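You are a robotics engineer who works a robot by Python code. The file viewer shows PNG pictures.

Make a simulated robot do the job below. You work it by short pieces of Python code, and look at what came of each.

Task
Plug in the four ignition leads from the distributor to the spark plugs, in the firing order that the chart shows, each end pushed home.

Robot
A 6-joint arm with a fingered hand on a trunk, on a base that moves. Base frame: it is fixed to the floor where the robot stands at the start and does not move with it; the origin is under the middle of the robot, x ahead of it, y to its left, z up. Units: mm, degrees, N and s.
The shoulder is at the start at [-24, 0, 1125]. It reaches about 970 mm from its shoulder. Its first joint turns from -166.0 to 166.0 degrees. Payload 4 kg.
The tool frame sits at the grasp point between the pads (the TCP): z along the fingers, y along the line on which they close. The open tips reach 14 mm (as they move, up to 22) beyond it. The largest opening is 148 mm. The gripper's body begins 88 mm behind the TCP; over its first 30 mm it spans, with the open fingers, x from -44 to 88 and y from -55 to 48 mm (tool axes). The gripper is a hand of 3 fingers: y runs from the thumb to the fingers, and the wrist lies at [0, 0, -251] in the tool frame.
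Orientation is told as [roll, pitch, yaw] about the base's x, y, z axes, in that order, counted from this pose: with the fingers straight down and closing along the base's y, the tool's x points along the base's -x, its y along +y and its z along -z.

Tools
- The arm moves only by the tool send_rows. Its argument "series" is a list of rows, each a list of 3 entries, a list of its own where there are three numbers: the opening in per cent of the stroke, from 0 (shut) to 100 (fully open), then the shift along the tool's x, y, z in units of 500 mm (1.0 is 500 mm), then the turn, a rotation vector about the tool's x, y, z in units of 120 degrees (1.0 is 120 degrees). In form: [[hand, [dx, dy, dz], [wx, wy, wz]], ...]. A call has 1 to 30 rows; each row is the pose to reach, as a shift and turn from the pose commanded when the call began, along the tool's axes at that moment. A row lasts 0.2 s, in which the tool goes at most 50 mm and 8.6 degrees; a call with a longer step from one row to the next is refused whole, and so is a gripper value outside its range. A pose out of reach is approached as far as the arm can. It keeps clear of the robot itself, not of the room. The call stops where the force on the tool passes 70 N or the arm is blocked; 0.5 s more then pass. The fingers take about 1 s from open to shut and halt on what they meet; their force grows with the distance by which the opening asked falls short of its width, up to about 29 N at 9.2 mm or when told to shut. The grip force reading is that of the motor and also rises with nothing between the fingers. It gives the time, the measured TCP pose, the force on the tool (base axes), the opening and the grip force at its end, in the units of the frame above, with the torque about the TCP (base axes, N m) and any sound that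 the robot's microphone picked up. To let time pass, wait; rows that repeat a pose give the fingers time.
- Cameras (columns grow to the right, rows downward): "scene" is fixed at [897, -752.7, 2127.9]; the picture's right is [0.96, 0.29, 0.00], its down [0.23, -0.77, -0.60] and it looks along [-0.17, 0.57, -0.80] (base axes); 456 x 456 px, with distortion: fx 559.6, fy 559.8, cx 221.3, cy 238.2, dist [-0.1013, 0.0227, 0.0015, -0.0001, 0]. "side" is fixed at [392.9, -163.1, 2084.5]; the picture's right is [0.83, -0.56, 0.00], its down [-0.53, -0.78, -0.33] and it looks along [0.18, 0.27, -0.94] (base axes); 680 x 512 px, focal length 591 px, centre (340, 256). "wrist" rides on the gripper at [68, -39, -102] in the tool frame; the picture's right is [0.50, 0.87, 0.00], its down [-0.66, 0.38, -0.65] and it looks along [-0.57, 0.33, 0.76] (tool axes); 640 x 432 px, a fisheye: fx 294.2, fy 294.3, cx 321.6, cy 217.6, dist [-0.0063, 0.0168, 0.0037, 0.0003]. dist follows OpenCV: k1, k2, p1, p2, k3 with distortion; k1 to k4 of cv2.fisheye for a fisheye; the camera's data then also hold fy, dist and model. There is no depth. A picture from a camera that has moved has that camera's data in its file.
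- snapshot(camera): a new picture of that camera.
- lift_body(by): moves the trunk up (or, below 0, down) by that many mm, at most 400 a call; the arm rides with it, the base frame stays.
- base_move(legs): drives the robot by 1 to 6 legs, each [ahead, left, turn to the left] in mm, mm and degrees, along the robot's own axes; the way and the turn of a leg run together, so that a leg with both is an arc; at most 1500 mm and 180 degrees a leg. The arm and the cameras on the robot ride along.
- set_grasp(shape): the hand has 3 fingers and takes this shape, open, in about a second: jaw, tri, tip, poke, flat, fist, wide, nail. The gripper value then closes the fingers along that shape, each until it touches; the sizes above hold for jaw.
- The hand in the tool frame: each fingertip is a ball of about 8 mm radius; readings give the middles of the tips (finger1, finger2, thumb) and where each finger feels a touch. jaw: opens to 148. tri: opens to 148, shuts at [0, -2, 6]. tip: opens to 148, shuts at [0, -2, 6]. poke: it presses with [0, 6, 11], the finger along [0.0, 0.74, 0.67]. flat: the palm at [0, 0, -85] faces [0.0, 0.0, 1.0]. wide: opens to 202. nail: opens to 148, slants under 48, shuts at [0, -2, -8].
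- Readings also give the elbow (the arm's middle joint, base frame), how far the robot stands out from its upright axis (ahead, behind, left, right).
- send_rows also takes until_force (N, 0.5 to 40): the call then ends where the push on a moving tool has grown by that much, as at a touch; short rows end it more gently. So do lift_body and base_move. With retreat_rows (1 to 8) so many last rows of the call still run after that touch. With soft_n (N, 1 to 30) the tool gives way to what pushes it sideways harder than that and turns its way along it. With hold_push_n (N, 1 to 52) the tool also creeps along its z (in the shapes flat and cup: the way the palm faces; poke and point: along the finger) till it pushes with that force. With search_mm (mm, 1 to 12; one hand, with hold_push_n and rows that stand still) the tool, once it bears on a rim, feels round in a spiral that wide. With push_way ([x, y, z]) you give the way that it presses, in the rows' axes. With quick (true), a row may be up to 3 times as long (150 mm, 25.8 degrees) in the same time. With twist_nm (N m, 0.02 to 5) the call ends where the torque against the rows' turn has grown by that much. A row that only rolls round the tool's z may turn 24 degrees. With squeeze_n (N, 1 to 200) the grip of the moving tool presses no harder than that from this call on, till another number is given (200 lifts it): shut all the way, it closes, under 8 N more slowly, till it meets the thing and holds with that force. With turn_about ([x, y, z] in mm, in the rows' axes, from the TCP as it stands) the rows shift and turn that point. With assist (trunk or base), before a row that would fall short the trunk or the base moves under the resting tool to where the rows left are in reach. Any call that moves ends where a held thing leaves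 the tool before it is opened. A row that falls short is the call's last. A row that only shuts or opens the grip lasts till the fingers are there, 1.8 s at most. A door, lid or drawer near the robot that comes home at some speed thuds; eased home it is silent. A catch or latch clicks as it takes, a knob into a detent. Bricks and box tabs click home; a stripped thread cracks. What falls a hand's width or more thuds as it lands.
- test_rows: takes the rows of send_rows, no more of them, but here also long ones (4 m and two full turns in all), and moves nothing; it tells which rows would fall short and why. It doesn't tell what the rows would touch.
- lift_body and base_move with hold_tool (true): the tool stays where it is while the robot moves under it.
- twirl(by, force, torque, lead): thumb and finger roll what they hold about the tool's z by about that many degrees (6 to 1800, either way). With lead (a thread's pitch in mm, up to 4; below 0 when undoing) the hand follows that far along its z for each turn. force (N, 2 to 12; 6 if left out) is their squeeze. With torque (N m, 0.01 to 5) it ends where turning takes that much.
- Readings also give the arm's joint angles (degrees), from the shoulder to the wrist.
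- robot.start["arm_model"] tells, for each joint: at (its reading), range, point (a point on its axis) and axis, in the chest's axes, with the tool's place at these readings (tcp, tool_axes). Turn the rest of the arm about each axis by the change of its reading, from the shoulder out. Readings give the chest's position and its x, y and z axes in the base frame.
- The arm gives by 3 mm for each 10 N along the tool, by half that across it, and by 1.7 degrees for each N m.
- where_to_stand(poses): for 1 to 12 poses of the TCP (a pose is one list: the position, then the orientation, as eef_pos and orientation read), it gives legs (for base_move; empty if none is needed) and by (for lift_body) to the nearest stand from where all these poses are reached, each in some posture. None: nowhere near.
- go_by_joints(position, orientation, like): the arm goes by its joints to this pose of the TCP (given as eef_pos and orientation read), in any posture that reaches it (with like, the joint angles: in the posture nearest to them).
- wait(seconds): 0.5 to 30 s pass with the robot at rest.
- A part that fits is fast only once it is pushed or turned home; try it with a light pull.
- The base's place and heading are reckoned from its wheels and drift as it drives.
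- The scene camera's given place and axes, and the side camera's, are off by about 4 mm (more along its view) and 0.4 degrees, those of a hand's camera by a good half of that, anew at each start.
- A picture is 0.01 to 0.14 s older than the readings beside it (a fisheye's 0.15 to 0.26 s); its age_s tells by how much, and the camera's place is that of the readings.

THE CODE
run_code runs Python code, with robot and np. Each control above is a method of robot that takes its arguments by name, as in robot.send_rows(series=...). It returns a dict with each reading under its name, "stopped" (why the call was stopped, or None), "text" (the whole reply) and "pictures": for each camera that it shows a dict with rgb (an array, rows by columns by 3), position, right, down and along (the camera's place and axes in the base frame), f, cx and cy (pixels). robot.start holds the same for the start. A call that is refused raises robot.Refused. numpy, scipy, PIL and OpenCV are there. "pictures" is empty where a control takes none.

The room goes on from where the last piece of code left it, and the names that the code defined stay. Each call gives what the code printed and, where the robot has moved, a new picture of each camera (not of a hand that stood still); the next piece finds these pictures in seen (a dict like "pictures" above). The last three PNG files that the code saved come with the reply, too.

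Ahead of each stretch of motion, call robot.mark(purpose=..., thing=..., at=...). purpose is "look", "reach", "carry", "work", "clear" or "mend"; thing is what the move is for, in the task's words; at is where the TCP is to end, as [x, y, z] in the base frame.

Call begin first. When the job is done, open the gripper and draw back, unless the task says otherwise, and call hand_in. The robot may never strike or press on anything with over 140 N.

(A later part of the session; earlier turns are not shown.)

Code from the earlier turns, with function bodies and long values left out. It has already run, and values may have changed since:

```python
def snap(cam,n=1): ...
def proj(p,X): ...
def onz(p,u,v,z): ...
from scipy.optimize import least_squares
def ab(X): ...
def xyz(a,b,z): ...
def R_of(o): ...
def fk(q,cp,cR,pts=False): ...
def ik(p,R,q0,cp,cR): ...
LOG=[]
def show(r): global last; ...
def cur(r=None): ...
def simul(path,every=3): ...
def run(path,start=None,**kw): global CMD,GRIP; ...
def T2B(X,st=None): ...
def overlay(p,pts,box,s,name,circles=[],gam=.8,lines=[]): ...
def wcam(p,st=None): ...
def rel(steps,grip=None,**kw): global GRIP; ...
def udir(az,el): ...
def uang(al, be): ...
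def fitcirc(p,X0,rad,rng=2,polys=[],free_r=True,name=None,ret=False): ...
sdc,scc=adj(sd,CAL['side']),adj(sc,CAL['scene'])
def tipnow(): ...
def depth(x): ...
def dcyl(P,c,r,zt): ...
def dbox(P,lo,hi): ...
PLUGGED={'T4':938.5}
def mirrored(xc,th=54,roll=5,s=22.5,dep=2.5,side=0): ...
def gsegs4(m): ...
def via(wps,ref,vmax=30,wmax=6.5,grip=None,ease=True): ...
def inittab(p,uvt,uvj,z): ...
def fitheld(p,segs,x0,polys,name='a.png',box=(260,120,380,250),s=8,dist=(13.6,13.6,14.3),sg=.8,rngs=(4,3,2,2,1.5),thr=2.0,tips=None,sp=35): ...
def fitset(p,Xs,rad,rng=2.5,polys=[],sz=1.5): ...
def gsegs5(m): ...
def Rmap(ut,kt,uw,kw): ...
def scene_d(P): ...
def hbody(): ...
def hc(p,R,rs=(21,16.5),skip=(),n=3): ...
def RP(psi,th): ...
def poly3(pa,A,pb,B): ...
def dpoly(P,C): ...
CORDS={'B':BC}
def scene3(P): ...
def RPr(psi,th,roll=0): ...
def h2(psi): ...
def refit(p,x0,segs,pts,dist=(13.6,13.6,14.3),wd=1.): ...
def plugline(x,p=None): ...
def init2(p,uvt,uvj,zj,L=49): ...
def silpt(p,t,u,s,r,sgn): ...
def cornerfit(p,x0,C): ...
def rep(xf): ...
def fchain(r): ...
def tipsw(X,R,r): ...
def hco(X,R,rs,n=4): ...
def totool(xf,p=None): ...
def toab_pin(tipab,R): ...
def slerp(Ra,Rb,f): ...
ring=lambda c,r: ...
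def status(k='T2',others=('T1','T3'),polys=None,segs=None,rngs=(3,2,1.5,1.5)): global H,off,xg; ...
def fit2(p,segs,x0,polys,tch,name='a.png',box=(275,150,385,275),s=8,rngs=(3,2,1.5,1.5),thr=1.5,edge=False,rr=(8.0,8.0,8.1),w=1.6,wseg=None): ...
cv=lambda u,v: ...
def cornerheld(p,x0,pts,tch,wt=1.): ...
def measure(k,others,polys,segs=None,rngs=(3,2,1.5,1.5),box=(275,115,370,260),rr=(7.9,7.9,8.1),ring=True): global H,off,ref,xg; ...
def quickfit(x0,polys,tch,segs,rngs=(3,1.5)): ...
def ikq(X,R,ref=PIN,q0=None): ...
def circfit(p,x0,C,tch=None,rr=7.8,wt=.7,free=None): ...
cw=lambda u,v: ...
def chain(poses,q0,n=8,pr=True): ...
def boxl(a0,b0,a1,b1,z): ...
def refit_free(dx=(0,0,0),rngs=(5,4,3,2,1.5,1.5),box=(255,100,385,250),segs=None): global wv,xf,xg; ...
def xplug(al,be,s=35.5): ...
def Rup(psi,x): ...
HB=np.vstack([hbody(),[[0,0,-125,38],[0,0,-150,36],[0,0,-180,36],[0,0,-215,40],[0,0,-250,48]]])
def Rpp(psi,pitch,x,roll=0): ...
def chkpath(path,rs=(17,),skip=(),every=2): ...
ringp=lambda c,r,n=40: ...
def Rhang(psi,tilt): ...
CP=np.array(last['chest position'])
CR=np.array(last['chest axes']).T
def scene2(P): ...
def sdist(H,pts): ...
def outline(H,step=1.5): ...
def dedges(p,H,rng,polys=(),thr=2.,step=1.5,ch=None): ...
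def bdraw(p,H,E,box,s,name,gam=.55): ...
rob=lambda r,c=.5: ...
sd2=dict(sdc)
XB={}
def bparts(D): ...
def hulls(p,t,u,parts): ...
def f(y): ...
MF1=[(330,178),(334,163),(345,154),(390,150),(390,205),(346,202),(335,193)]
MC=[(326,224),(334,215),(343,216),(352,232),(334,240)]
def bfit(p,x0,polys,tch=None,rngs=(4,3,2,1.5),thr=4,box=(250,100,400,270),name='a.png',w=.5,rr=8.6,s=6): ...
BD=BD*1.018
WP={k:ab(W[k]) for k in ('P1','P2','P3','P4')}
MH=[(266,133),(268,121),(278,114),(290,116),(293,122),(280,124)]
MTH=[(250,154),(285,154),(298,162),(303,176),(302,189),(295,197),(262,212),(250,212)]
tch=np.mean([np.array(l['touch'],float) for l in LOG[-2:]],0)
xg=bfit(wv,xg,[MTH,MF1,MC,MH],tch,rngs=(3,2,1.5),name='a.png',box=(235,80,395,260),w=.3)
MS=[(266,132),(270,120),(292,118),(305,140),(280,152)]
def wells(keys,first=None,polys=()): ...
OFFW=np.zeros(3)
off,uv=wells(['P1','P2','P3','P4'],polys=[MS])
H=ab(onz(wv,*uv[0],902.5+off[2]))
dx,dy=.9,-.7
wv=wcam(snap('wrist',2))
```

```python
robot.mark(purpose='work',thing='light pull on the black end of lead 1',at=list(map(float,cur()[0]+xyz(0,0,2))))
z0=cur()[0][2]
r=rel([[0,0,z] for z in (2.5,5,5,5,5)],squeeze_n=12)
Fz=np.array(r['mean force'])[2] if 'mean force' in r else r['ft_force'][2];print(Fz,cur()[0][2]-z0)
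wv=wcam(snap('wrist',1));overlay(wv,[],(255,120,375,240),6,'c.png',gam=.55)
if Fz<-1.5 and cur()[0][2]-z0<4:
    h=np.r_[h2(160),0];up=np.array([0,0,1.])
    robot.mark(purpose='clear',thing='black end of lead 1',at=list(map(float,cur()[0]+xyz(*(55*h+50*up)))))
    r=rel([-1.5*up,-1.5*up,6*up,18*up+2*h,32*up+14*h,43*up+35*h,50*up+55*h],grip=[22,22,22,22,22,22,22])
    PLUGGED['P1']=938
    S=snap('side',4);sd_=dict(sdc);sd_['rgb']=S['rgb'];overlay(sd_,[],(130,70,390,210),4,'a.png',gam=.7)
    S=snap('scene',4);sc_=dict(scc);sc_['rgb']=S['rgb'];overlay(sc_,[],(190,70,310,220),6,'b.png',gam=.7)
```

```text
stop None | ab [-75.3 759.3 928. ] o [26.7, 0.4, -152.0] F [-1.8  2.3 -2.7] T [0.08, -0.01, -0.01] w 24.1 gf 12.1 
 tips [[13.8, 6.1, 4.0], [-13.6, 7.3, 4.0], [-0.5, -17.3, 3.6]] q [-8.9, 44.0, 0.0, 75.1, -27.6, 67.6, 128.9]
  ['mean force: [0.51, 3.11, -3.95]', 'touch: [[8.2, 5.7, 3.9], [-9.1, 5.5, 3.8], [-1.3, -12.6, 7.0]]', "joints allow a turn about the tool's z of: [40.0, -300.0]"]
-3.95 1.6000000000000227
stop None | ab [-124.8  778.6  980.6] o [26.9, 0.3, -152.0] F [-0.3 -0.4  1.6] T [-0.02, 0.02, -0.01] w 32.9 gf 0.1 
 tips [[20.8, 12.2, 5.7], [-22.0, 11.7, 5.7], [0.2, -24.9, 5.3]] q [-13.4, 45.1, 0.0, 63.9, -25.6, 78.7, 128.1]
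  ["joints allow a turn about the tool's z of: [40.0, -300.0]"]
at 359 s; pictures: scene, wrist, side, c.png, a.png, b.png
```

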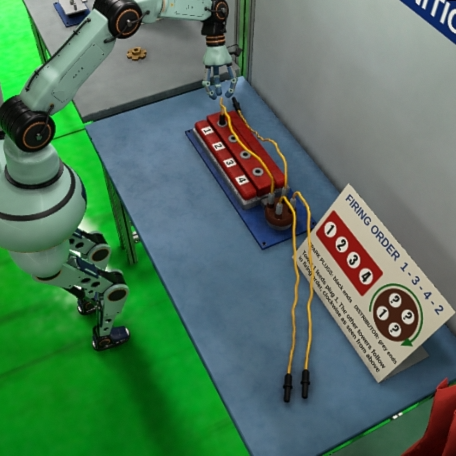

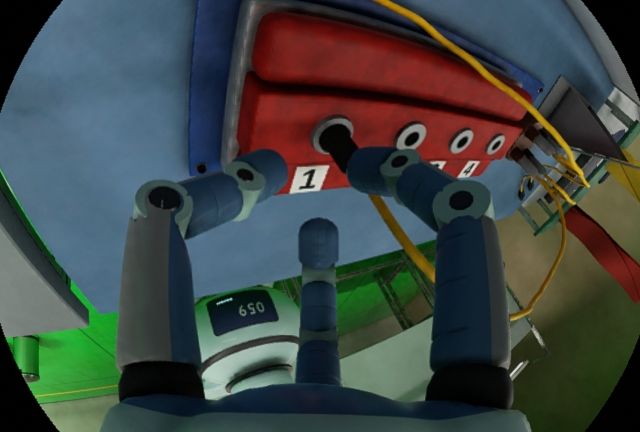

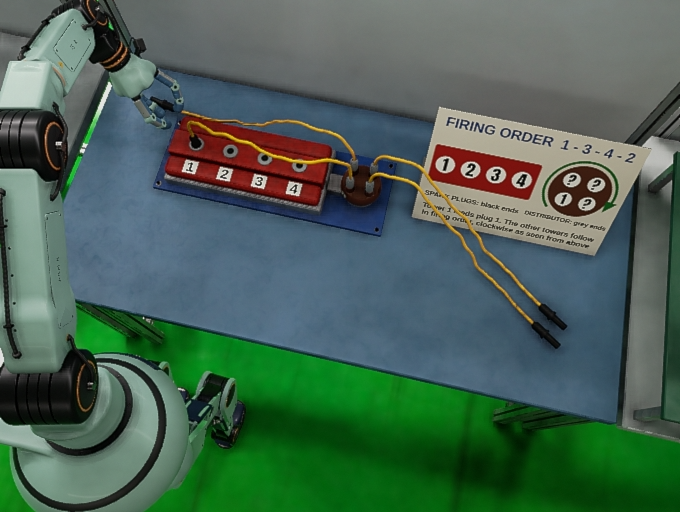

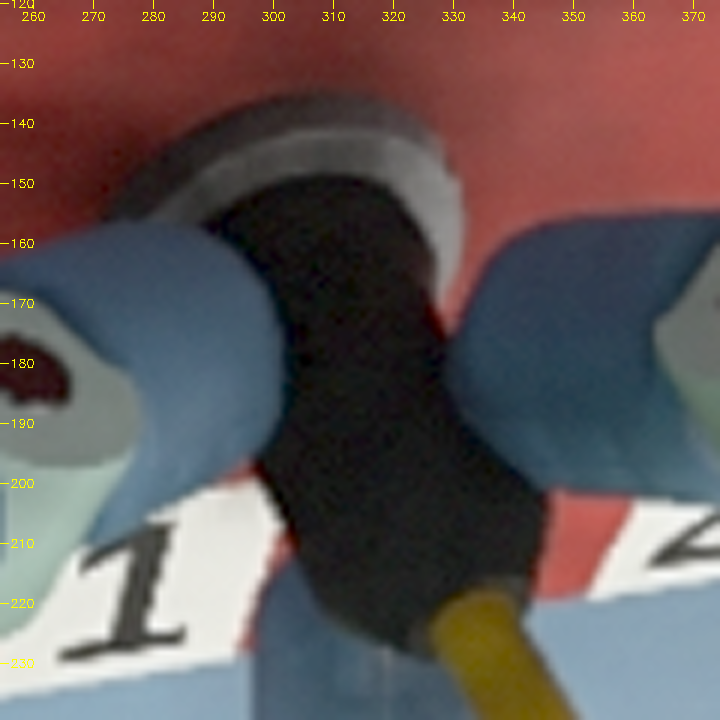

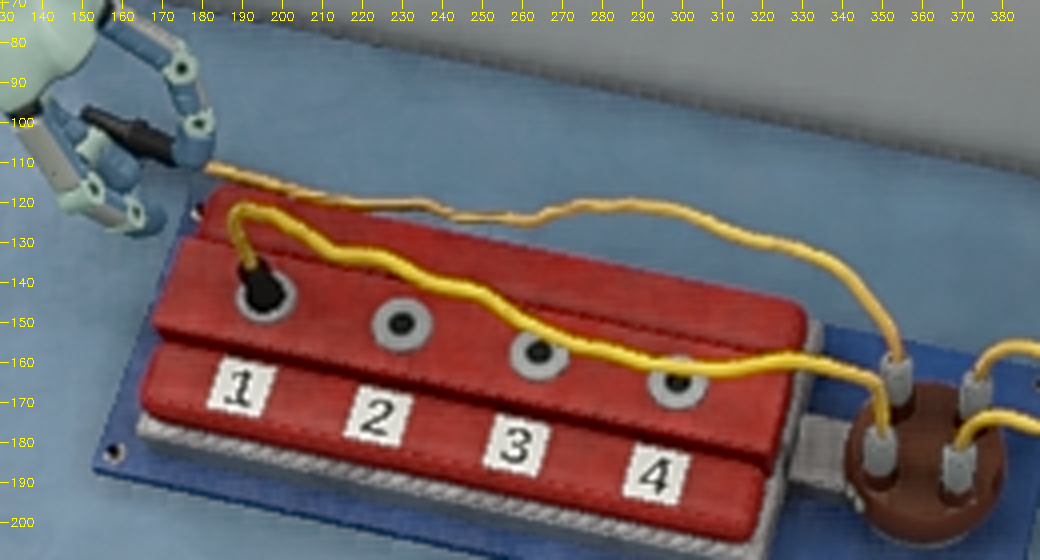

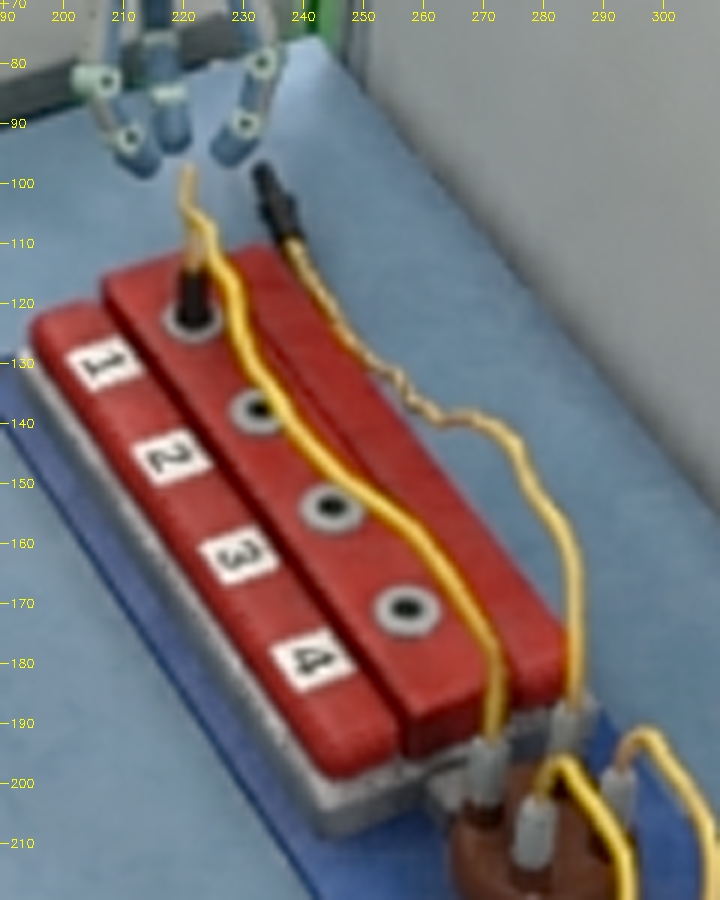

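```python
A_=[(188,129),(188,123),(194,122),(203,127),(212,133),(224,134.5),(238,140.5),(250,143),(265,152.5),(282,158),(303,162),(327,159),(340,161.5),(349,166)]
B_=[(222,113),(221,98),(221,104),(224,107),(225,112),(228,116),(229,125),(235,136),(244,147),(258,157),(265,167),(271,177),(272,186),(271,192)]
Ac=poly3(sd_,A_,sc_,B_);print(Ac.round(0))
n_,r_=(151.5,97.7),(175,108.8)
x=np.r_[inittab(sd2,n_,r_,829)];x[4]=-4
for rg in (2,1.5,1.5):
    E=dedges(sd2,hulls(sd2,xyz(*x[:3]),udir(*x[3:5]),bparts(BD)),rg,[np.array(r_)+[(-1,-3),(4,-3),(4,4),(-2,3)]],thr=6,step=.7)
    x=least_squares(lambda y:np.r_[rob(sdist(hulls(sd2,xyz(*y[:3]),udir(*y[3:5]),bparts(BD)),E)-.1,.3),(y[2]-36*np.sin(np.radians(y[4]))-830.8)*2,(y[4]+2)*.05],x).x
XB['D']=x;print(x.round(1),(x[:3]-58*ab(udir(*x[3:]))).round(1))
bdraw(sd2,hulls(sd2,xyz(*x[:3]),udir(*x[3:5]),bparts(BD)),E,(140,80,200,130),14,'a.png')
```

```text
[[ -92.  782.  923.    0.]
 [ -61.  752. 1006.    0.]
 [ -38.  741. 1035.    0.]
 [ -11.  727. 1049.    0.]
 [  -1.  734. 1018.    0.]
 [  38.  715. 1059.    0.]
 [  67.  711. 1054.    0.]
 [  22.  836.  815.    1.]
 [  96.  757.  936.    0.]
 [ 163.  691. 1059.    0.]
 [ 205.  692. 1059.    1.]
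 [ 245.  721. 1035.    0.]
 [ 274.  711. 1057.    0.]
 [ 288.  734. 1000.    0.]]
len 68.6
[-245.1  891.3  829.8  167.7   -1.6] [-188.4  879.   831.4]
at 359 s; pictures: a.png
```

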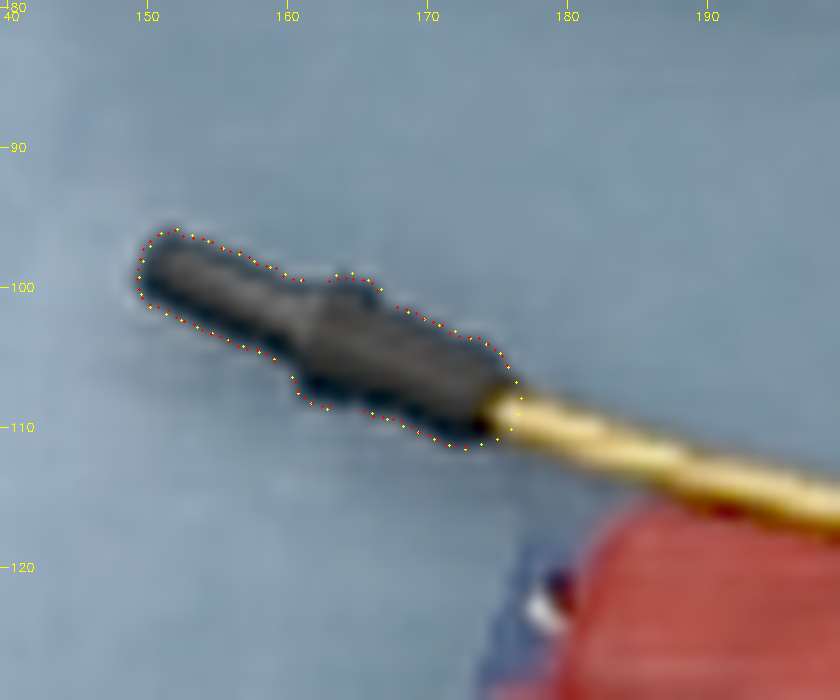

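```python
CORDS['A']=np.array([[-71,761,938],[-68,758,975],[-58,751,1008],[-38,741,1035],[-11,728,1050],[38,715,1059],[100,702,1060],[163,695,1059],[205,697,1056],[245,708,1040],[275,724,1015],[288,736,980],[290,740,938]],float)
_s4=scene2
def scene2(P):
    D=_s4(P);D['ridge']=dbox(P,(-131,733,800),(230,791,898.5));D['cover']=dbox(P,(-125,703,800),(224,821,886))-6;return D
def armc(q):
    p,R,J=fk(q,CP,CR,True);e,w=ab(J[3]),ab(J[5]);P=e+np.outer(np.linspace(0,1,12),w-e);D=scene2(P)
    k=min(D,key=lambda k:D[k].min());return k,round(D[k].min()-48)
uD=ab(udir(*XB['D'][3:]));XD_=XB['D'][:3]-56*uD
for th in (38,45,50):
    for ps in (168,176,184,192,200):
        R=RP(ps,th);pg=xyz(XD_[0],XD_[1],829)-R@np.array([0,9,5.5]);q,e=ik(pg,R,np.array([-5,60,0,40,70,70,70.]),CP,CR)
        print(th,ps,q.round(),round(e,1),[(k,d) for k,d,_ in hc(pg,R,rs=(23,18),skip=('table',),n=3)],armc(q))
```

```text
38 168 [ 8. 68.  0. 54. 62. 64. 59.] 0.0 [('block', -9.2), ('cover', -8.0), ('plate', 1.3)] ('cordA', -38)
38 176 [ 8. 74.  0. 39. 56. 74. 63.] 0.0 [('block', -8.6), ('plate', -0.2), ('cover', 0.7)] ('cordA', -40)
38 184 [ 8. 87.  0. 12. 52. 87. 70.] 4.1 [('block', -5.5), ('plate', -4.1), ('cordD', 4.1)] ('cordA', -29)
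38 192 [ 7. 87.  0. 12. 50. 89. 66.] 20.5 [('plate', -6.0), ('block', 1.3), ('cordD', 5.2)] ('cordA', -35)
38 200 [ 7. 86.  0. 12. 48. 91. 62.] 36.3 [('plate', -6.0), ('wall', 5.6), ('cordD', 6.1)] ('cordA', -42)
45 168 [ 6. 66.  0. 54. 55. 60. 65.] 0.0 [('cover', -2.9), ('block', -2.7), ('cordD', 2.0)] ('cordA', -15)
45 176 [ 6. 71.  0. 42. 50. 70. 66.] 0.0 [('block', -5.8), ('plate', 0.9), ('cover', 2.4)] ('cordA', -19)
45 184 [ 6. 83.  0. 17. 45. 84. 71.] 0.0 [('block', -4.5), ('plate', -2.5), ('cordD', 4.1)] ('cordA', -44)
45 192 [ 6. 85.  0. 12. 44. 88. 68.] 14.2 [('plate', -4.0), ('block', 0.9), ('cordD', 5.2)] ('cordA', -46)
45 200 [ 5. 85.  0. 12. 42. 90. 63.] 28.5 [('plate', -4.0), ('cordD', 6.1), ('block', 8.5)] ('cordA', -40)
50 168 [ 5. 64.  0. 54. 49. 58. 70.] 0.0 [('cover', 0.8), ('cordD', 2.0), ('block', 3.0)] ('cordA', -2)
50 176 [ 5. 69.  0. 44. 45. 67. 69.] 0.0 [('block', -3.1), ('plate', 1.9), ('cordD', 3.1)] ('cordA', -4)
50 184 [ 5. 78.  0. 26. 41. 79. 71.] 0.0 [('block', -3.2), ('plate', -1.2), ('cordD', 4.2)] ('cordA', -17)
50 192 [ 4. 84.  0. 12. 39. 87. 70.] 10.1 [('plate', -2.6), ('block', 0.5), ('cordD', 5.2)] ('cordA', -31)
50 200 [ 4. 84.  0. 12. 37. 89. 64.] 23.0 [('plate', -2.6), ('cordD', 6.1), ('block', 7.9)] ('cordA', -27)
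at 359 s; pictures: none, as the robot has not moved
```

```python
p0,Rc=cur();PINb=np.array([0,11,5.5]);R1=RP(168,50)
hov=np.array([XD_[0]+2,XD_[1]+2,866.])
path=via([((-165,830,965),slerp(Rc,R1,.45),22),((-186,872,910),slerp(Rc,R1,.9),22),(hov,R1,22)],PINb,vmax=28,wmax=7)
chkpath(path,rs=(24,),every=2)
q=np.array(last['joint angles']);o=[]
for g,p_,R_ in path:q,e=ik(p_,R_,q,CP,CR);o.append(armc(q)[1])
print(o)
robot.mark(purpose='reach',thing='black end of lead 3',at=list(map(float,path[-1][1])))
r=run(path)
wv=wcam(snap('wrist',3))
bdraw(wv,hulls(wv,xyz(*XB['D'][:3]),udir(*XB['D'][3:5]),bparts(BD)),[],(220,30,400,230),5,'a.png')
```

```text
0 [-130.  784.  981.] [-13.  45.   0.  63. -24.  78. 127.] 0.0 [('cordA', 43.3), ('bootP1', 51.3)]
2 [-155.  807.  979.] [-10.  45.   0.  60. -13.  73. 120.] 0.0 [('cordA', 68.6), ('bootP1', 69.7)]
4 [-173.  828.  973.] [ -7.  45.   0.  59.  -0.  68. 112.] 0.0 [('ridge', 70.0), ('wall', 74.0)]
6 [-183.  848.  961.] [ -3.  47.   0.  59.  13.  63. 102.] 0.0 [('wall', 60.3), ('ridge', 70.0)]
8 [-190.  865.  939.] [ 0. 51.  0. 59. 29. 60. 89.] 0.0 [('wall', 48.4), ('cover', 58.5)]
10 [-193.  878.  903.] [ 4. 57.  0. 57. 43. 60. 77.] 0.0 [('cover', 30.7), ('ridge', 36.6)]
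12 [-193.  882.  877.] [ 5. 61.  0. 55. 48. 60. 72.] 0.0 [('cover', 15.4), ('block', 26.1)]
rows 13 max joint step 8.0
[143, 137, 132, 127, 123, 120, 116, 113, 110, 86, 57, 37, 27]
stop None | ab [-192.9  882.1  876.2] o [-40.0, -0.2, -148.8] F [ 0.1 -0.2  0.3] T [0.0, 0.01, 0.01] w 32.9 gf 0.1 
 tips [[20.8, 12.2, 5.7], [-20.7, 13.1, 5.2], [0.2, -24.9, 5.3]] q [4.7, 60.9, 0.0, 55.1, 47.9, 60.3, 72.0]
  ["joints allow a turn about the tool's z of: [100.0, -240.0]"]
at 362 s; pictures: scene, wrist, side, a.png
```

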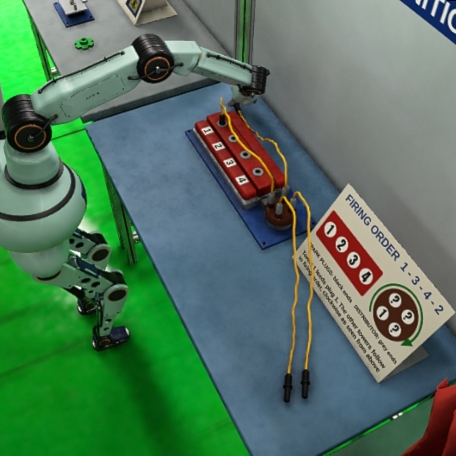

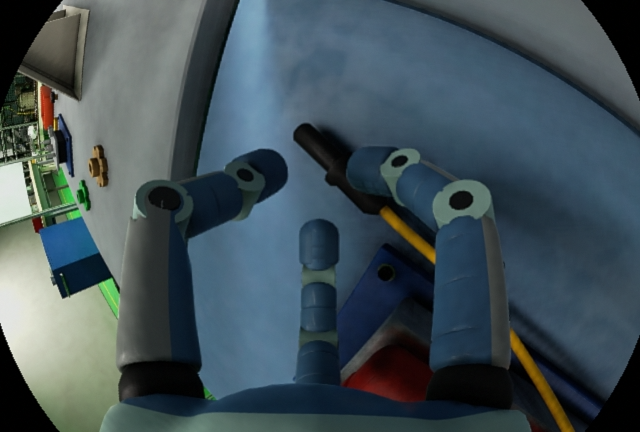

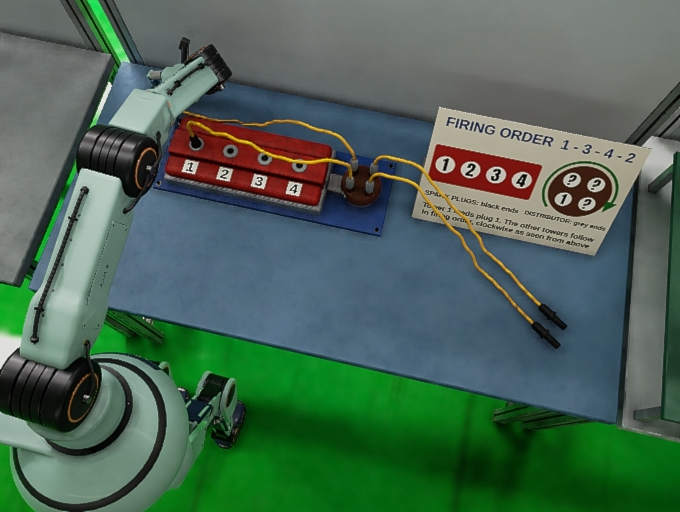

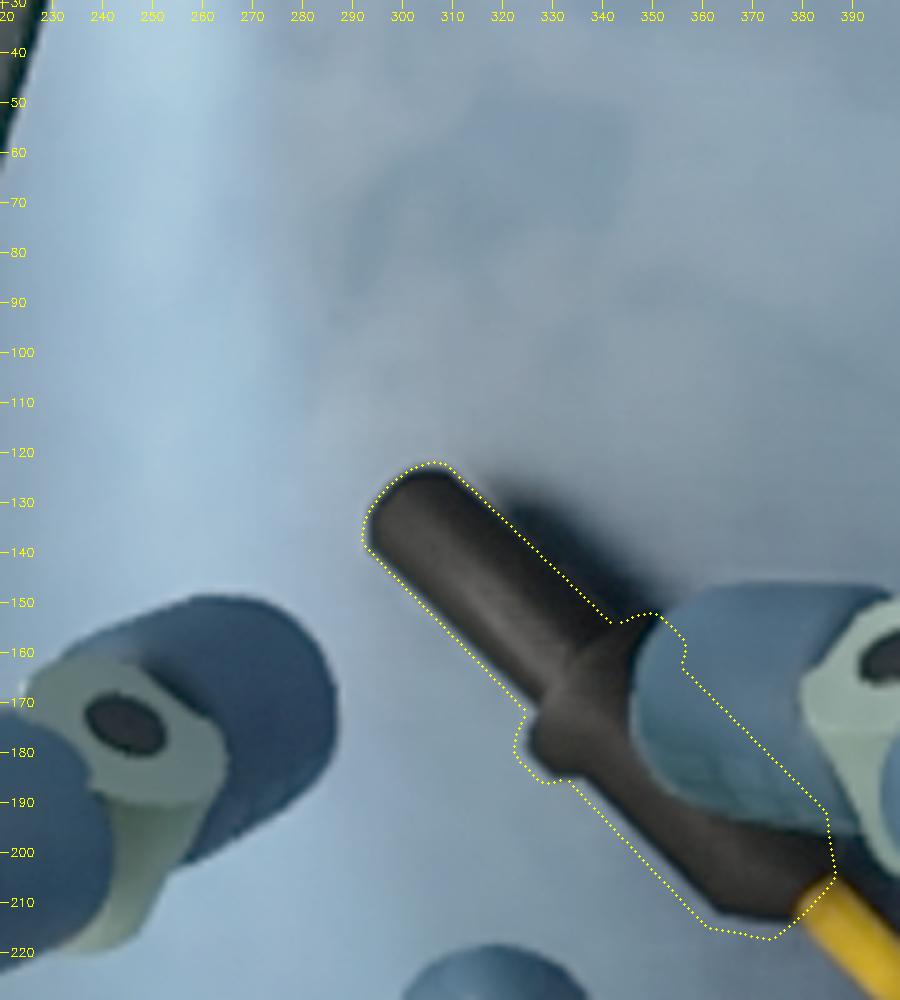

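```python
def bfree(p,x0,polys,zc=None,rngs=(4,3,2,1.5),thr=5,box=(270,100,410,240),name='a.png',s=7,wz=1.,elr=(-7.6,5.4)):
    x=np.array(x0,float);Hh=lambda x:hulls(p,xyz(*x[:3]),udir(*x[3:5]),bparts(BD))
    for rg in rngs:
        E=dedges(p,Hh(x),rg,polys,thr=thr,step=1.2)
        f=lambda x:np.r_[rob(sdist(Hh(x),E)),0 if zc is None else (x[2]-36*np.sin(np.radians(x[4]))-zc)*wz,0 if elr is None else (x[4]-np.clip(x[4],*elr))*2]
        x=least_squares(f,x).x
    bdraw(p,Hh(x),E,box,s,name);u=ab(udir(*x[3:5]))
    print('tip',x.round(1),'collar',(x[:3]-36*u).round(1),'s58',(x[:3]-58*u).round(1),'res',np.median(abs(f(x))).round(2),len(E));return x
MF1o=[(344,170),(346,158),(358,146),(420,140),(420,200),(360,196),(348,186)]
mD=[MF1o,[(377,212),(386,202),(400,190),(405,225),(385,228)],[(318,120),(360,145),(355,165),(338,158),(318,135)]]
x=XB['D']+[0,0,0,0,3]
for zc in (None,831.5):x=bfree(wv,x,mD,zc=zc,elr=None if zc is None else (-7.6,5.4))
xD=x
overlay(wv,[],(320,220,480,420),5,'b.png',gam=.55,lines=[boxl(-168,780,-60,857,828),boxl(-140,780,-60,832,859),boxl(-131,780,-60,827,887)])
print(ab(onz(wv,386,243,828)),ab(onz(wv,386,273,828)))
```

```text
tip [-245.4  891.1  829.3  168.4    0.6] collar [-210.2  883.9  828.9] s58 [-188.6  879.4  828.7] res 0.1 135
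tip [-244.7  891.3  829.9  169.8   -1.8] collar [-209.3  884.9  831. ] s58 [-187.6  881.   831.7] res 0.15 134
[-165.  860.  828.] [-155.1  843.1  828. ]
at 362 s; pictures: a.png, b.png
```

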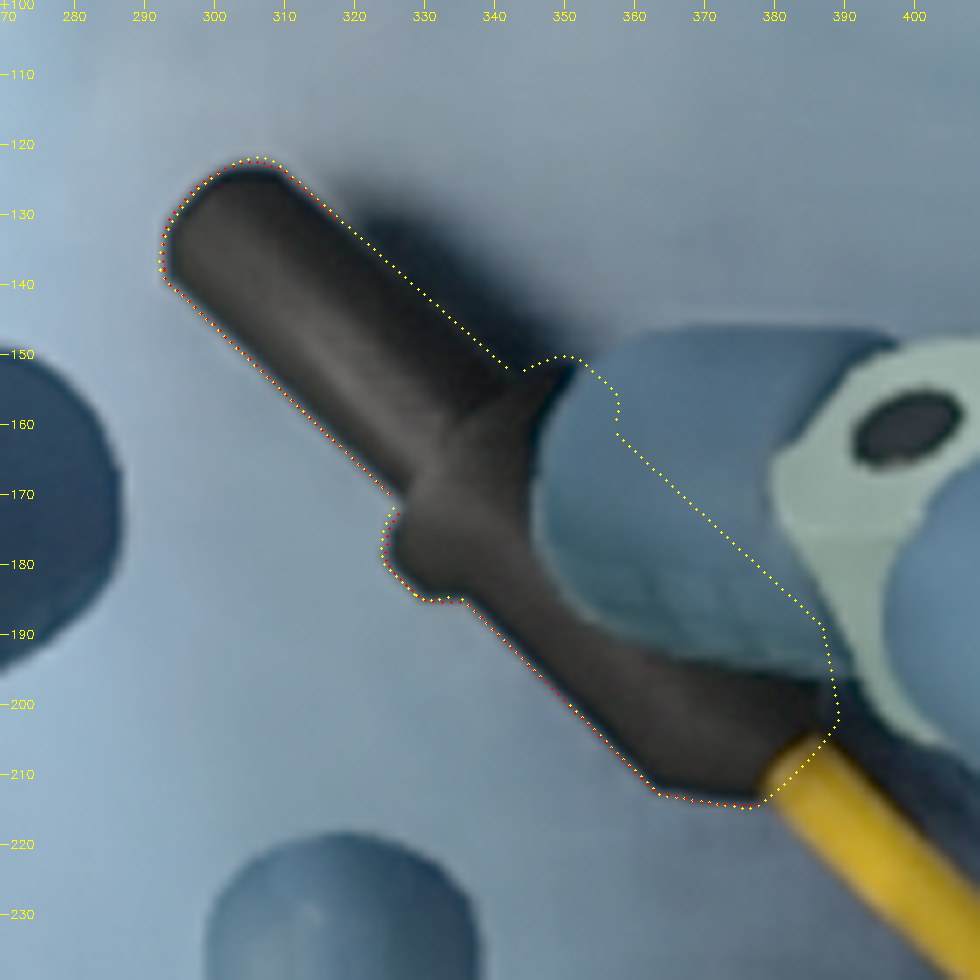

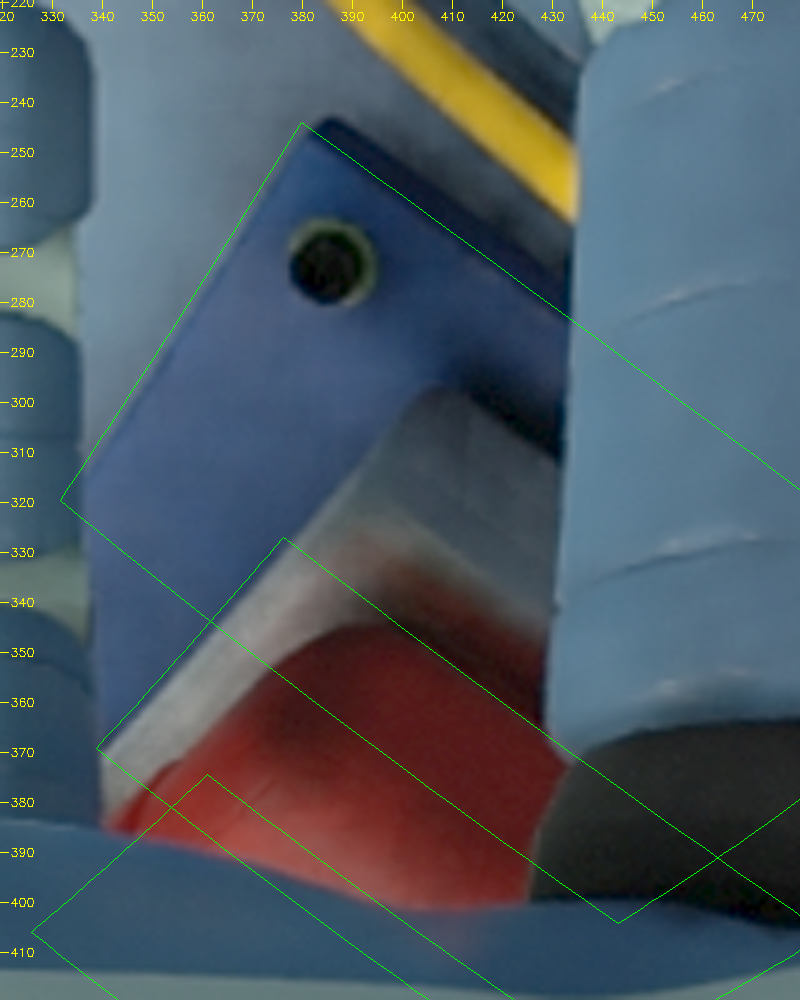

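```python
cb=ab(onz(wv,407,297,827.5));print(cb)
for z in (845,850,855,860):print(z,proj(wv,xyz(cb[0],cb[1],z)).round())
uD=np.r_[h2(169),0];Xs=np.array([-187.0,880.1,830.5]);side=np.r_[h2(79),0]
def blk(p,R,rho):
    Qq=np.vstack([fchain((rho,)*3),HB]);P=ab(p+Qq[:,:3]@R.T)
    return [round(float((d-Qq[:,3]).min()),1) for d in (dbox(P,(cb[0],692,800),(240,cb[1],853)),dbox(P,(-125,703,800),(224,822,886))-6,dbox(P,(-167,669,700),(380,858,827.5)))]
for th in (42,45,48):
    for ps in (160,165,170):
        R=RP(ps,th);o=[]
        for rho,sh,dz in ((24,2,4),(24,2,0),(18.5,6,0),(18.5,10,0)):
            pg=xyz(*(Xs+side*sh+[0,0,-2+dz]))-R@np.array([0,rho/2,5.5]);o.append(blk(pg,R,rho))
        print(th,ps,o)
```

```text
[-135.8  837.8  827.5]
845 [397. 312.]
850 [394. 317.]
855 [390. 321.]
860 [387. 327.]
42 160 [[8.6, -8.2, 8.8], [5.9, -9.6, 5.2], [3.2, -9.6, 3.8], [2.6, -6.4, 3.6]]
42 165 [[5.6, -5.2, 6.8], [2.4, -6.3, 3.7], [-0.1, -4.5, 2.7], [-0.5, -0.8, 2.3]]
42 170 [[1.7, -1.5, 4.4], [-0.0, -1.5, 2.2], [-1.9, 1.7, 0.8], [-2.0, 5.5, 0.4]]
45 160 [[11.8, -3.8, 10.0], [9.0, -6.1, 6.7], [6.3, -5.5, 5.4], [5.8, -3.0, 5.1]]
45 165 [[8.2, -3.1, 7.4], [5.7, -3.4, 5.1], [3.2, -1.5, 3.7], [2.8, 1.7, 3.1]]
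45 170 [[4.2, -0.5, 5.0], [2.4, -0.5, 2.8], [0.1, 3.2, 1.4], [-0.2, 6.7, 0.9]]
48 160 [[15.0, 0.2, 10.6], [12.2, -1.7, 8.2], [9.6, -1.8, 6.7], [9.0, 0.8, 6.0]]
48 165 [[10.7, -0.4, 8.1], [9.0, -0.8, 6.1], [6.4, 1.0, 4.3], [5.7, 4.2, 3.7]]
48 170 [[6.8, 1.2, 5.7], [4.7, 0.9, 3.3], [2.4, 4.1, 2.0], [2.1, 7.8, 1.6]]
at 362 s; pictures: none, as the robot has not moved
```

```python
R1=RP(169,47.5);PINo=np.array([0,12.3,5.5]);Xt=Xs-3*uD+side*1.8
path=via([(Xt+[0,0,16],RP(169,49)),(Xt+[0,0,3.5],R1)],PINo,vmax=12,wmax=3)
robot.mark(purpose='reach',thing='black end of lead 3',at=list(map(float,xyz(*Xt)-R1@PINo)))
r=run(path)
if not r.get('stopped'):
    r=rel([[0,0,-z] for z in (2,4,6,8,10)],until_force=2.5)
    wv=wcam(snap('wrist',2))
    print(ab(T2B(np.array(last['fingertips']))).round(1))
    bdraw(wv,hulls(wv,xyz(*xD[:3]),udir(*xD[3:5]),bparts(BD)),[],(230,90,400,270),6,'a.png')
```

```text
stop None | ab [-193.1  882.5  854.2] o [-40.2, -0.2, -148.7] F [-10.8   1.8  14.9] T [-1.54, -0.36, -0.47] w 32.5 gf 0.0 
 tips [[20.8, 12.2, 5.7], [-21.3, 9.7, 6.3], [0.2, -24.9, 5.3]] q [4.7, 64.0, 0.0, 52.9, 48.5, 60.1, 71.2]
  ['touch: [-, [-34.6, 29.1, -74.7], -]', "joints allow a turn about the tool's z of: [100.0, -240.0]"]
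stop stopped in row 2: the force on the tool changed by as much as was asked; the commanded pose now lies on the row's line, as far along as the tool got | ab [-193.2  883.6  853.3] o [-39.2, -0.4, -149.1] F [-2.3  1.8  3.5] T [-0.32, -0.05, -0.06] w 32.8 gf 0.1 
 tips [[20.8, 12.2, 5.7], [-19.8, 14.2, 6.7], [0.2, -24.9, 5.3]] q [4.4, 63.6, 0.0, 53.1, 47.3, 59.6, 72.6]
  ['touch: [-, [-35.2, 30.3, -74.4], -]', "joints allow a turn about the tool's z of: [100.0, -240.0]", "stopped in row 2: the force on the tool changed by as much as was asked; the commanded pose now lies on the row's line, as far along as the tool got"]
[[-183.1  902.6  841. ]
 [-190.8  862.7  839.3]
 [-215.2  888.7  864.9]]
at 365 s; pictures: scene, wrist, side, a.png
```

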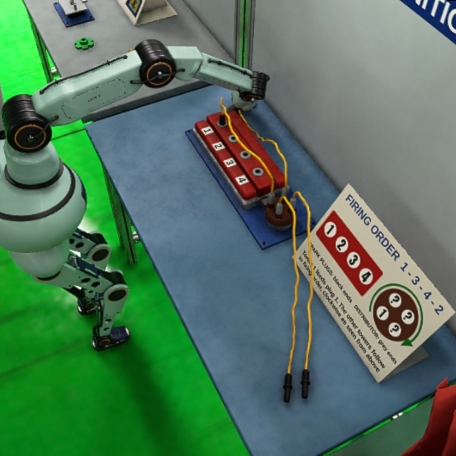

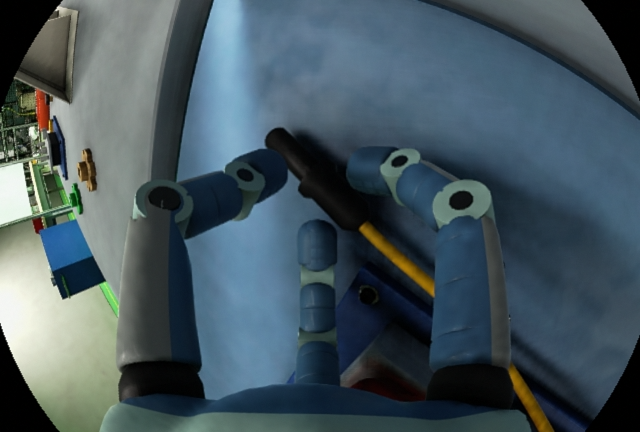

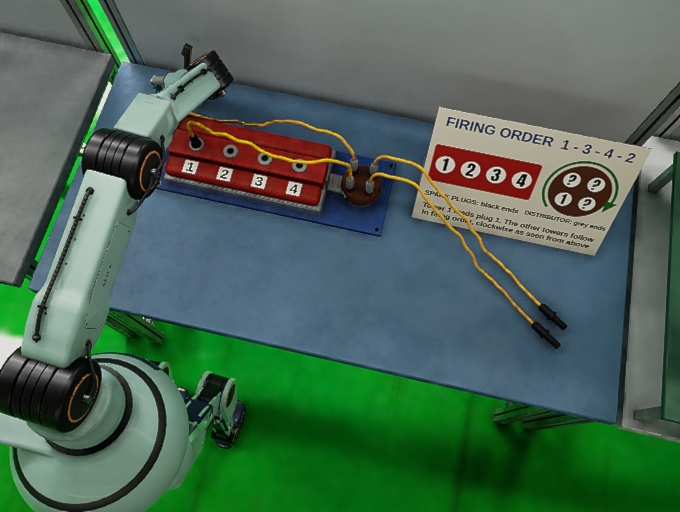

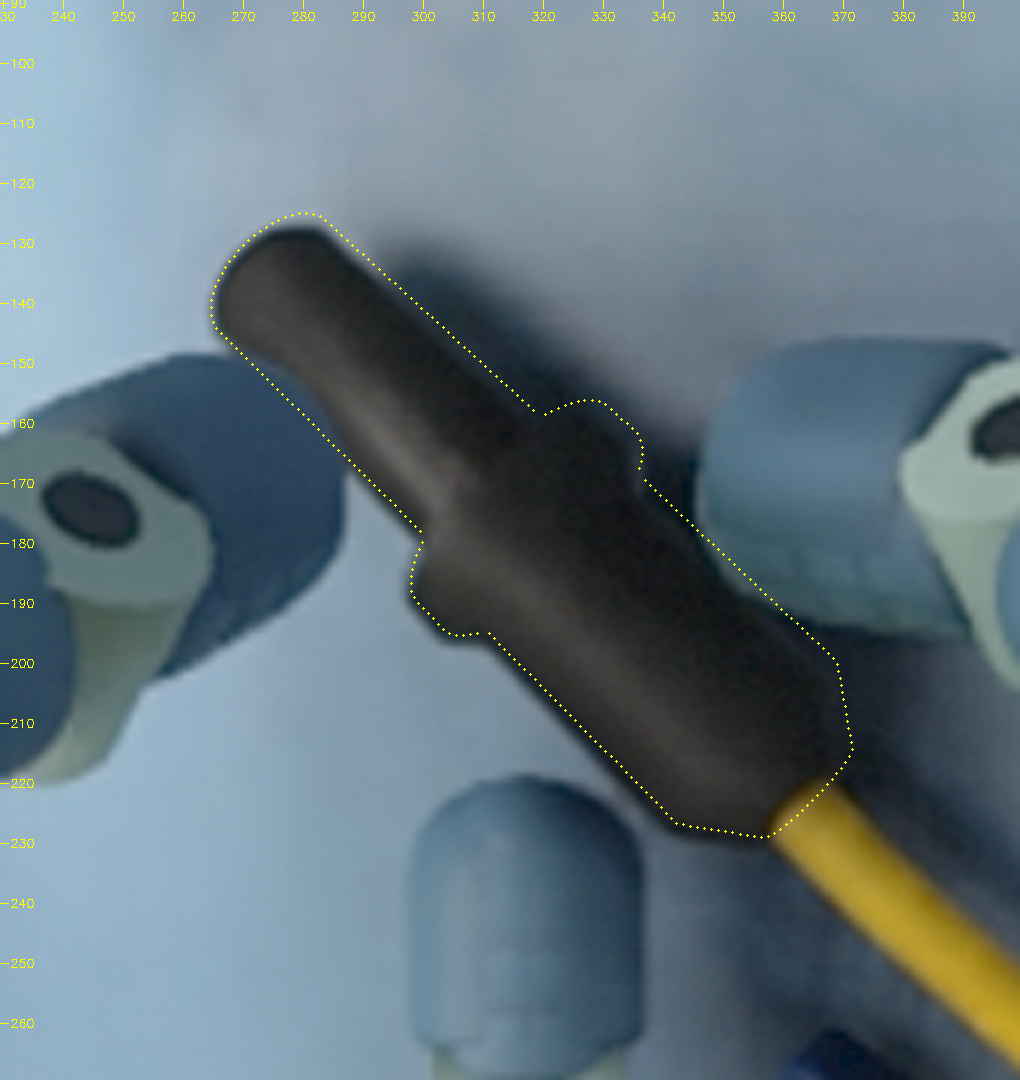

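```python
print(ab(T2B(np.array([-35.2,30.3,-74.4]))))
l=LOG[-2];print(ab(np.array(l['eef_pos'])+R_of(l['orientation'])@np.array([-34.6,29.1,-74.7])))
xD=bfree(wv,xD,[[(240,150),(270,146),(290,165),(292,185),(260,205)],[(343,170),(346,158),(358,146),(420,140),(420,200),(360,198),(347,188)],[(356,226),(366,218),(385,215),(380,245),(362,240)],[(290,125),(345,150),(380,200),(372,220),(340,180),(300,148)]],zc=830.5,box=(230,90,400,270),s=6)
def blk(p,R,rho):
    Qq=np.vstack([fchain((rho,)*3),HB]);P=ab(p+Qq[:,:3]@R.T)
    return [round(float((d-Qq[:,3]).min()),1) for d in (dbox(P,(-139,692,800),(240,836,853)),dbox(P,CV0,CV1),dbox(P,(-167,669,700),(380,858,827.5)))]
CV0,CV1=(-131,697,800),(230,830,892)
print('now',blk(*cur(),24.5))
Xs=xD[:3]-58*ab(udir(*xD[3:]));Xs[2]=830.5
for th in (42,46,52,58):
    for ps in (169,176,183):
        R=RP(ps,th);o=[]
        for rho,sh in ((24,2),(24,12),(20,18),(20,24)):
            pg=xyz(*(Xs+side*sh+[0,0,-2]))-R@np.array([0,rho/2,5.5]);o.append(blk(pg,R,rho))
        q,e=ik(pg,R,np.array(last['joint angles']),CP,CR)
        print(th,ps,o,q[3].round(),round(e,1))
```

```text
[[-131.6  834.6  892.1]]
[-131.2  834.3  892.6]
tip [-244.8  890.5  829.8  168.7   -1.4] collar [-209.5  883.4  830.7] s58 [-188.   879.1  831.2] res 0.11 125
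now [13.7, 2.2, 14.7]
42 169 [[-0.9, -6.7, 3.0], [-2.3, 2.5, 1.9], [1.2, 8.5, 2.7], [6.4, 13.9, 4.6]] 40.0 0.0
42 176 [[-6.7, -1.9, -0.1], [-2.1, 6.5, -1.6], [4.2, 12.5, 1.6], [9.4, 17.8, 5.6]] 12.0 0.3
42 183 [[-6.3, 1.3, -3.2], [0.3, 8.8, -4.1], [8.2, 15.5, 2.0], [14.1, 20.9, 7.3]] 12.0 14.1
46 169 [[1.9, -4.8, 4.4], [0.6, 3.8, 2.7], [3.1, 9.6, 3.5], [7.7, 15.0, 6.3]] 41.0 0.0
46 176 [[-3.2, -0.4, 0.7], [-0.3, 7.4, -0.8], [4.9, 13.2, 2.2], [9.9, 18.4, 6.7]] 20.0 0.0
46 183 [[-5.0, 2.3, -2.2], [0.5, 9.5, -3.1], [8.2, 15.9, 2.5], [14.0, 21.1, 7.7]] 12.0 11.7
52 169 [[7.0, -1.0, 5.6], [5.9, 6.8, 3.9], [7.3, 11.8, 4.7], [10.8, 17.1, 7.9]] 41.0 0.0
52 176 [[2.5, 1.8, 2.1], [2.5, 9.4, 0.7], [6.2, 14.9, 3.3], [10.8, 19.7, 7.5]] 24.0 0.0
52 183 [[-2.6, 4.4, -0.6], [1.4, 10.9, -1.5], [8.4, 16.8, 3.4], [14.0, 21.7, 8.3]] 12.0 8.7
58 169 [[12.6, 5.4, 6.9], [10.9, 11.0, 5.3], [11.0, 15.1, 6.0], [13.4, 19.9, 9.0]] 40.0 0.0
58 176 [[6.6, 5.9, 3.6], [5.7, 12.3, 2.2], [8.5, 17.1, 4.5], [12.6, 21.5, 8.4]] 26.0 0.0
58 183 [[1.1, 6.8, 0.9], [3.6, 12.7, 0.1], [9.4, 18.0, 4.3], [14.7, 22.7, 9.0]] 12.0 6.3
at 365 s; pictures: a.png
```

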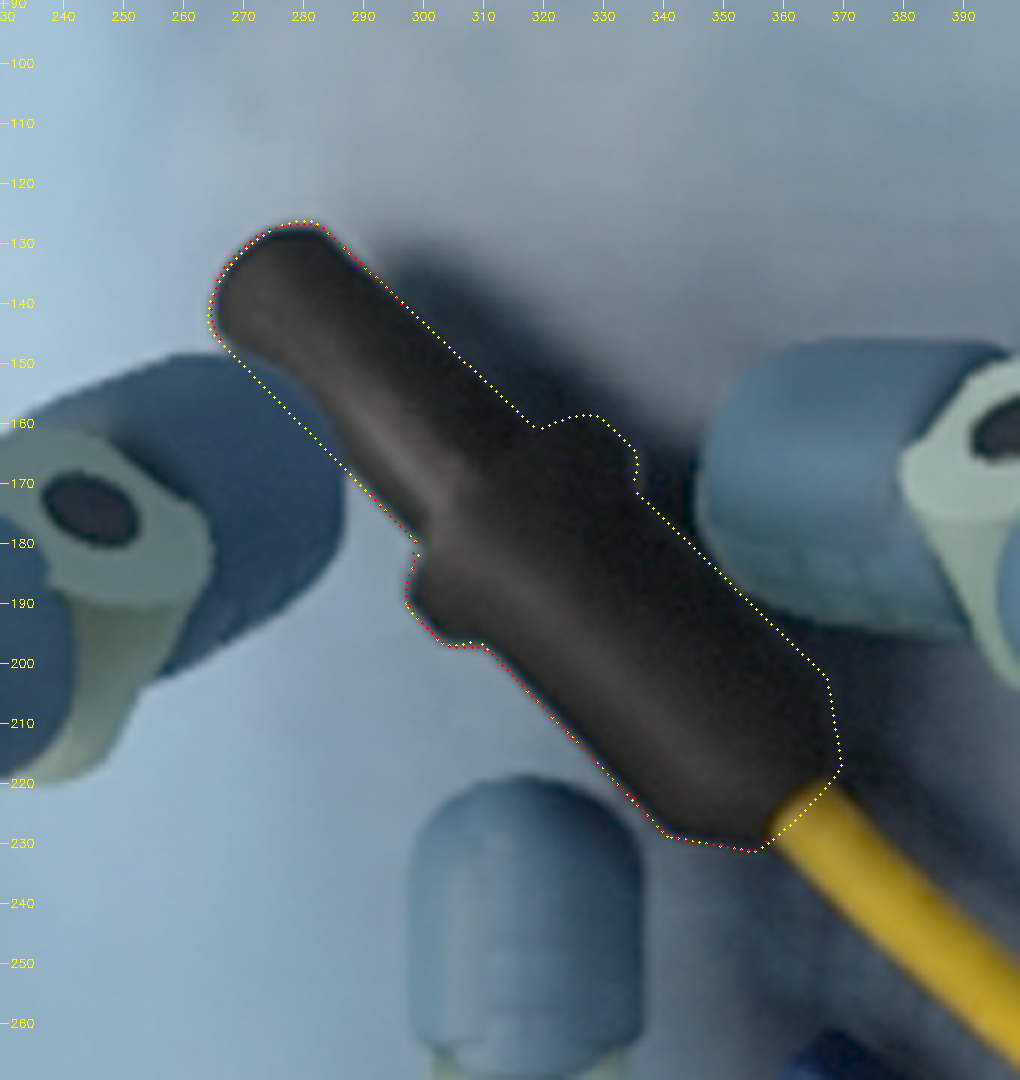

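```python
uD=np.r_[h2(168.7),0];side=np.r_[h2(78.7),0];rf=np.array([0,10,5.5]);Xb=xD[:3]-59*ab(udir(*xD[3:]));Xb[2]=0
def P_(g,sh,z,th,ps=169,ds=0):
    R=RP(ps,th);return (g,xyz(*(Xb+side*sh+uD*ds+[0,0,z]))-R@rf,R)
path=[P_(22,1.5,841,53),P_(22,.8,837.5,55),P_(22,.8,834.7,55),P_(17,1,834.3,55),P_(12,1.5,834.3,55),P_(12,2,834.3,55),P_(12,7,835,53.5),P_(12,14,835,50),P_(12,20,834,46.5),P_(17,21,833.5,45),P_(24,21,834,44),P_(24,21,833.5,44)]
for g,p_,R_ in path:print(blk(p_,R_,max(19.5,(g*1.48+16)/2)),end=' ')
simul(path,4)
robot.mark(purpose='mend',thing='black end of lead 3: slide it clear of the engine',at=list(map(float,path[-1][1])))
r=run(path,squeeze_n=4)
wv=wcam(snap('wrist',2))
print(ab(T2B(np.array(last['fingertips']))).round(1))
x=xD.copy();x[:3]+=side*21
bdraw(wv,hulls(wv,xyz(*x[:3]),udir(*x[3:5]),bparts(BD)),[],(230,90,400,270),6,'a.png')
```

```text
[11.4, 0.5, 12.1] [11.1, 2.1, 9.8] [9.9, 0.5, 7.6] [10.5, 0.7, 8.6] [10.6, 1.1, 8.9] [10.5, 1.3, 8.9] [8.9, 3.3, 8.4] [6.2, 7.0, 7.2] [6.2, 11.3, 7.4] [5.7, 11.3, 6.3] [2.9, 9.2, 2.2] [2.6, 9.2, 1.9] 0 [-191.  881.  851.] [ 4. 63.  0. 54. 45. 59. 73.] 0.0
4 [-192.  881.  845.] [ 3. 63.  0. 53. 42. 58. 75.] 0.0
8 [-186.  899.  845.] [ 6. 69.  0. 44. 50. 64. 71.] 0.0
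11 [-186.  900.  845.] [ 7. 70.  0. 44. 53. 66. 69.] 0.0
rows 12 max joint step 3.4
stop None | ab [-186.5  900.9  844.7] o [-46.9, 0.1, -147.4] F [0.1 2.  0.3] T [-0.07, 0.0, 0.05] w 36.0 gf 0.1 
 tips [[22.9, 13.1, 5.6], [-22.2, 13.2, 6.4], [-0.8, -25.8, 5.6]] q [6.9, 71.5, 0.0, 41.7, 53.5, 66.8, 68.8]
  ['touch: [-, [-51.7, 28.9, -54.0], -]', "joints allow a turn about the tool's z of: [100.0, -240.0]"]
[[-177.5  922.5  831.3]
 [-186.2  878.3  830.7]
 [-208.   904.   859.7]]
at 374 s; pictures: scene, wrist, side, a.png
```

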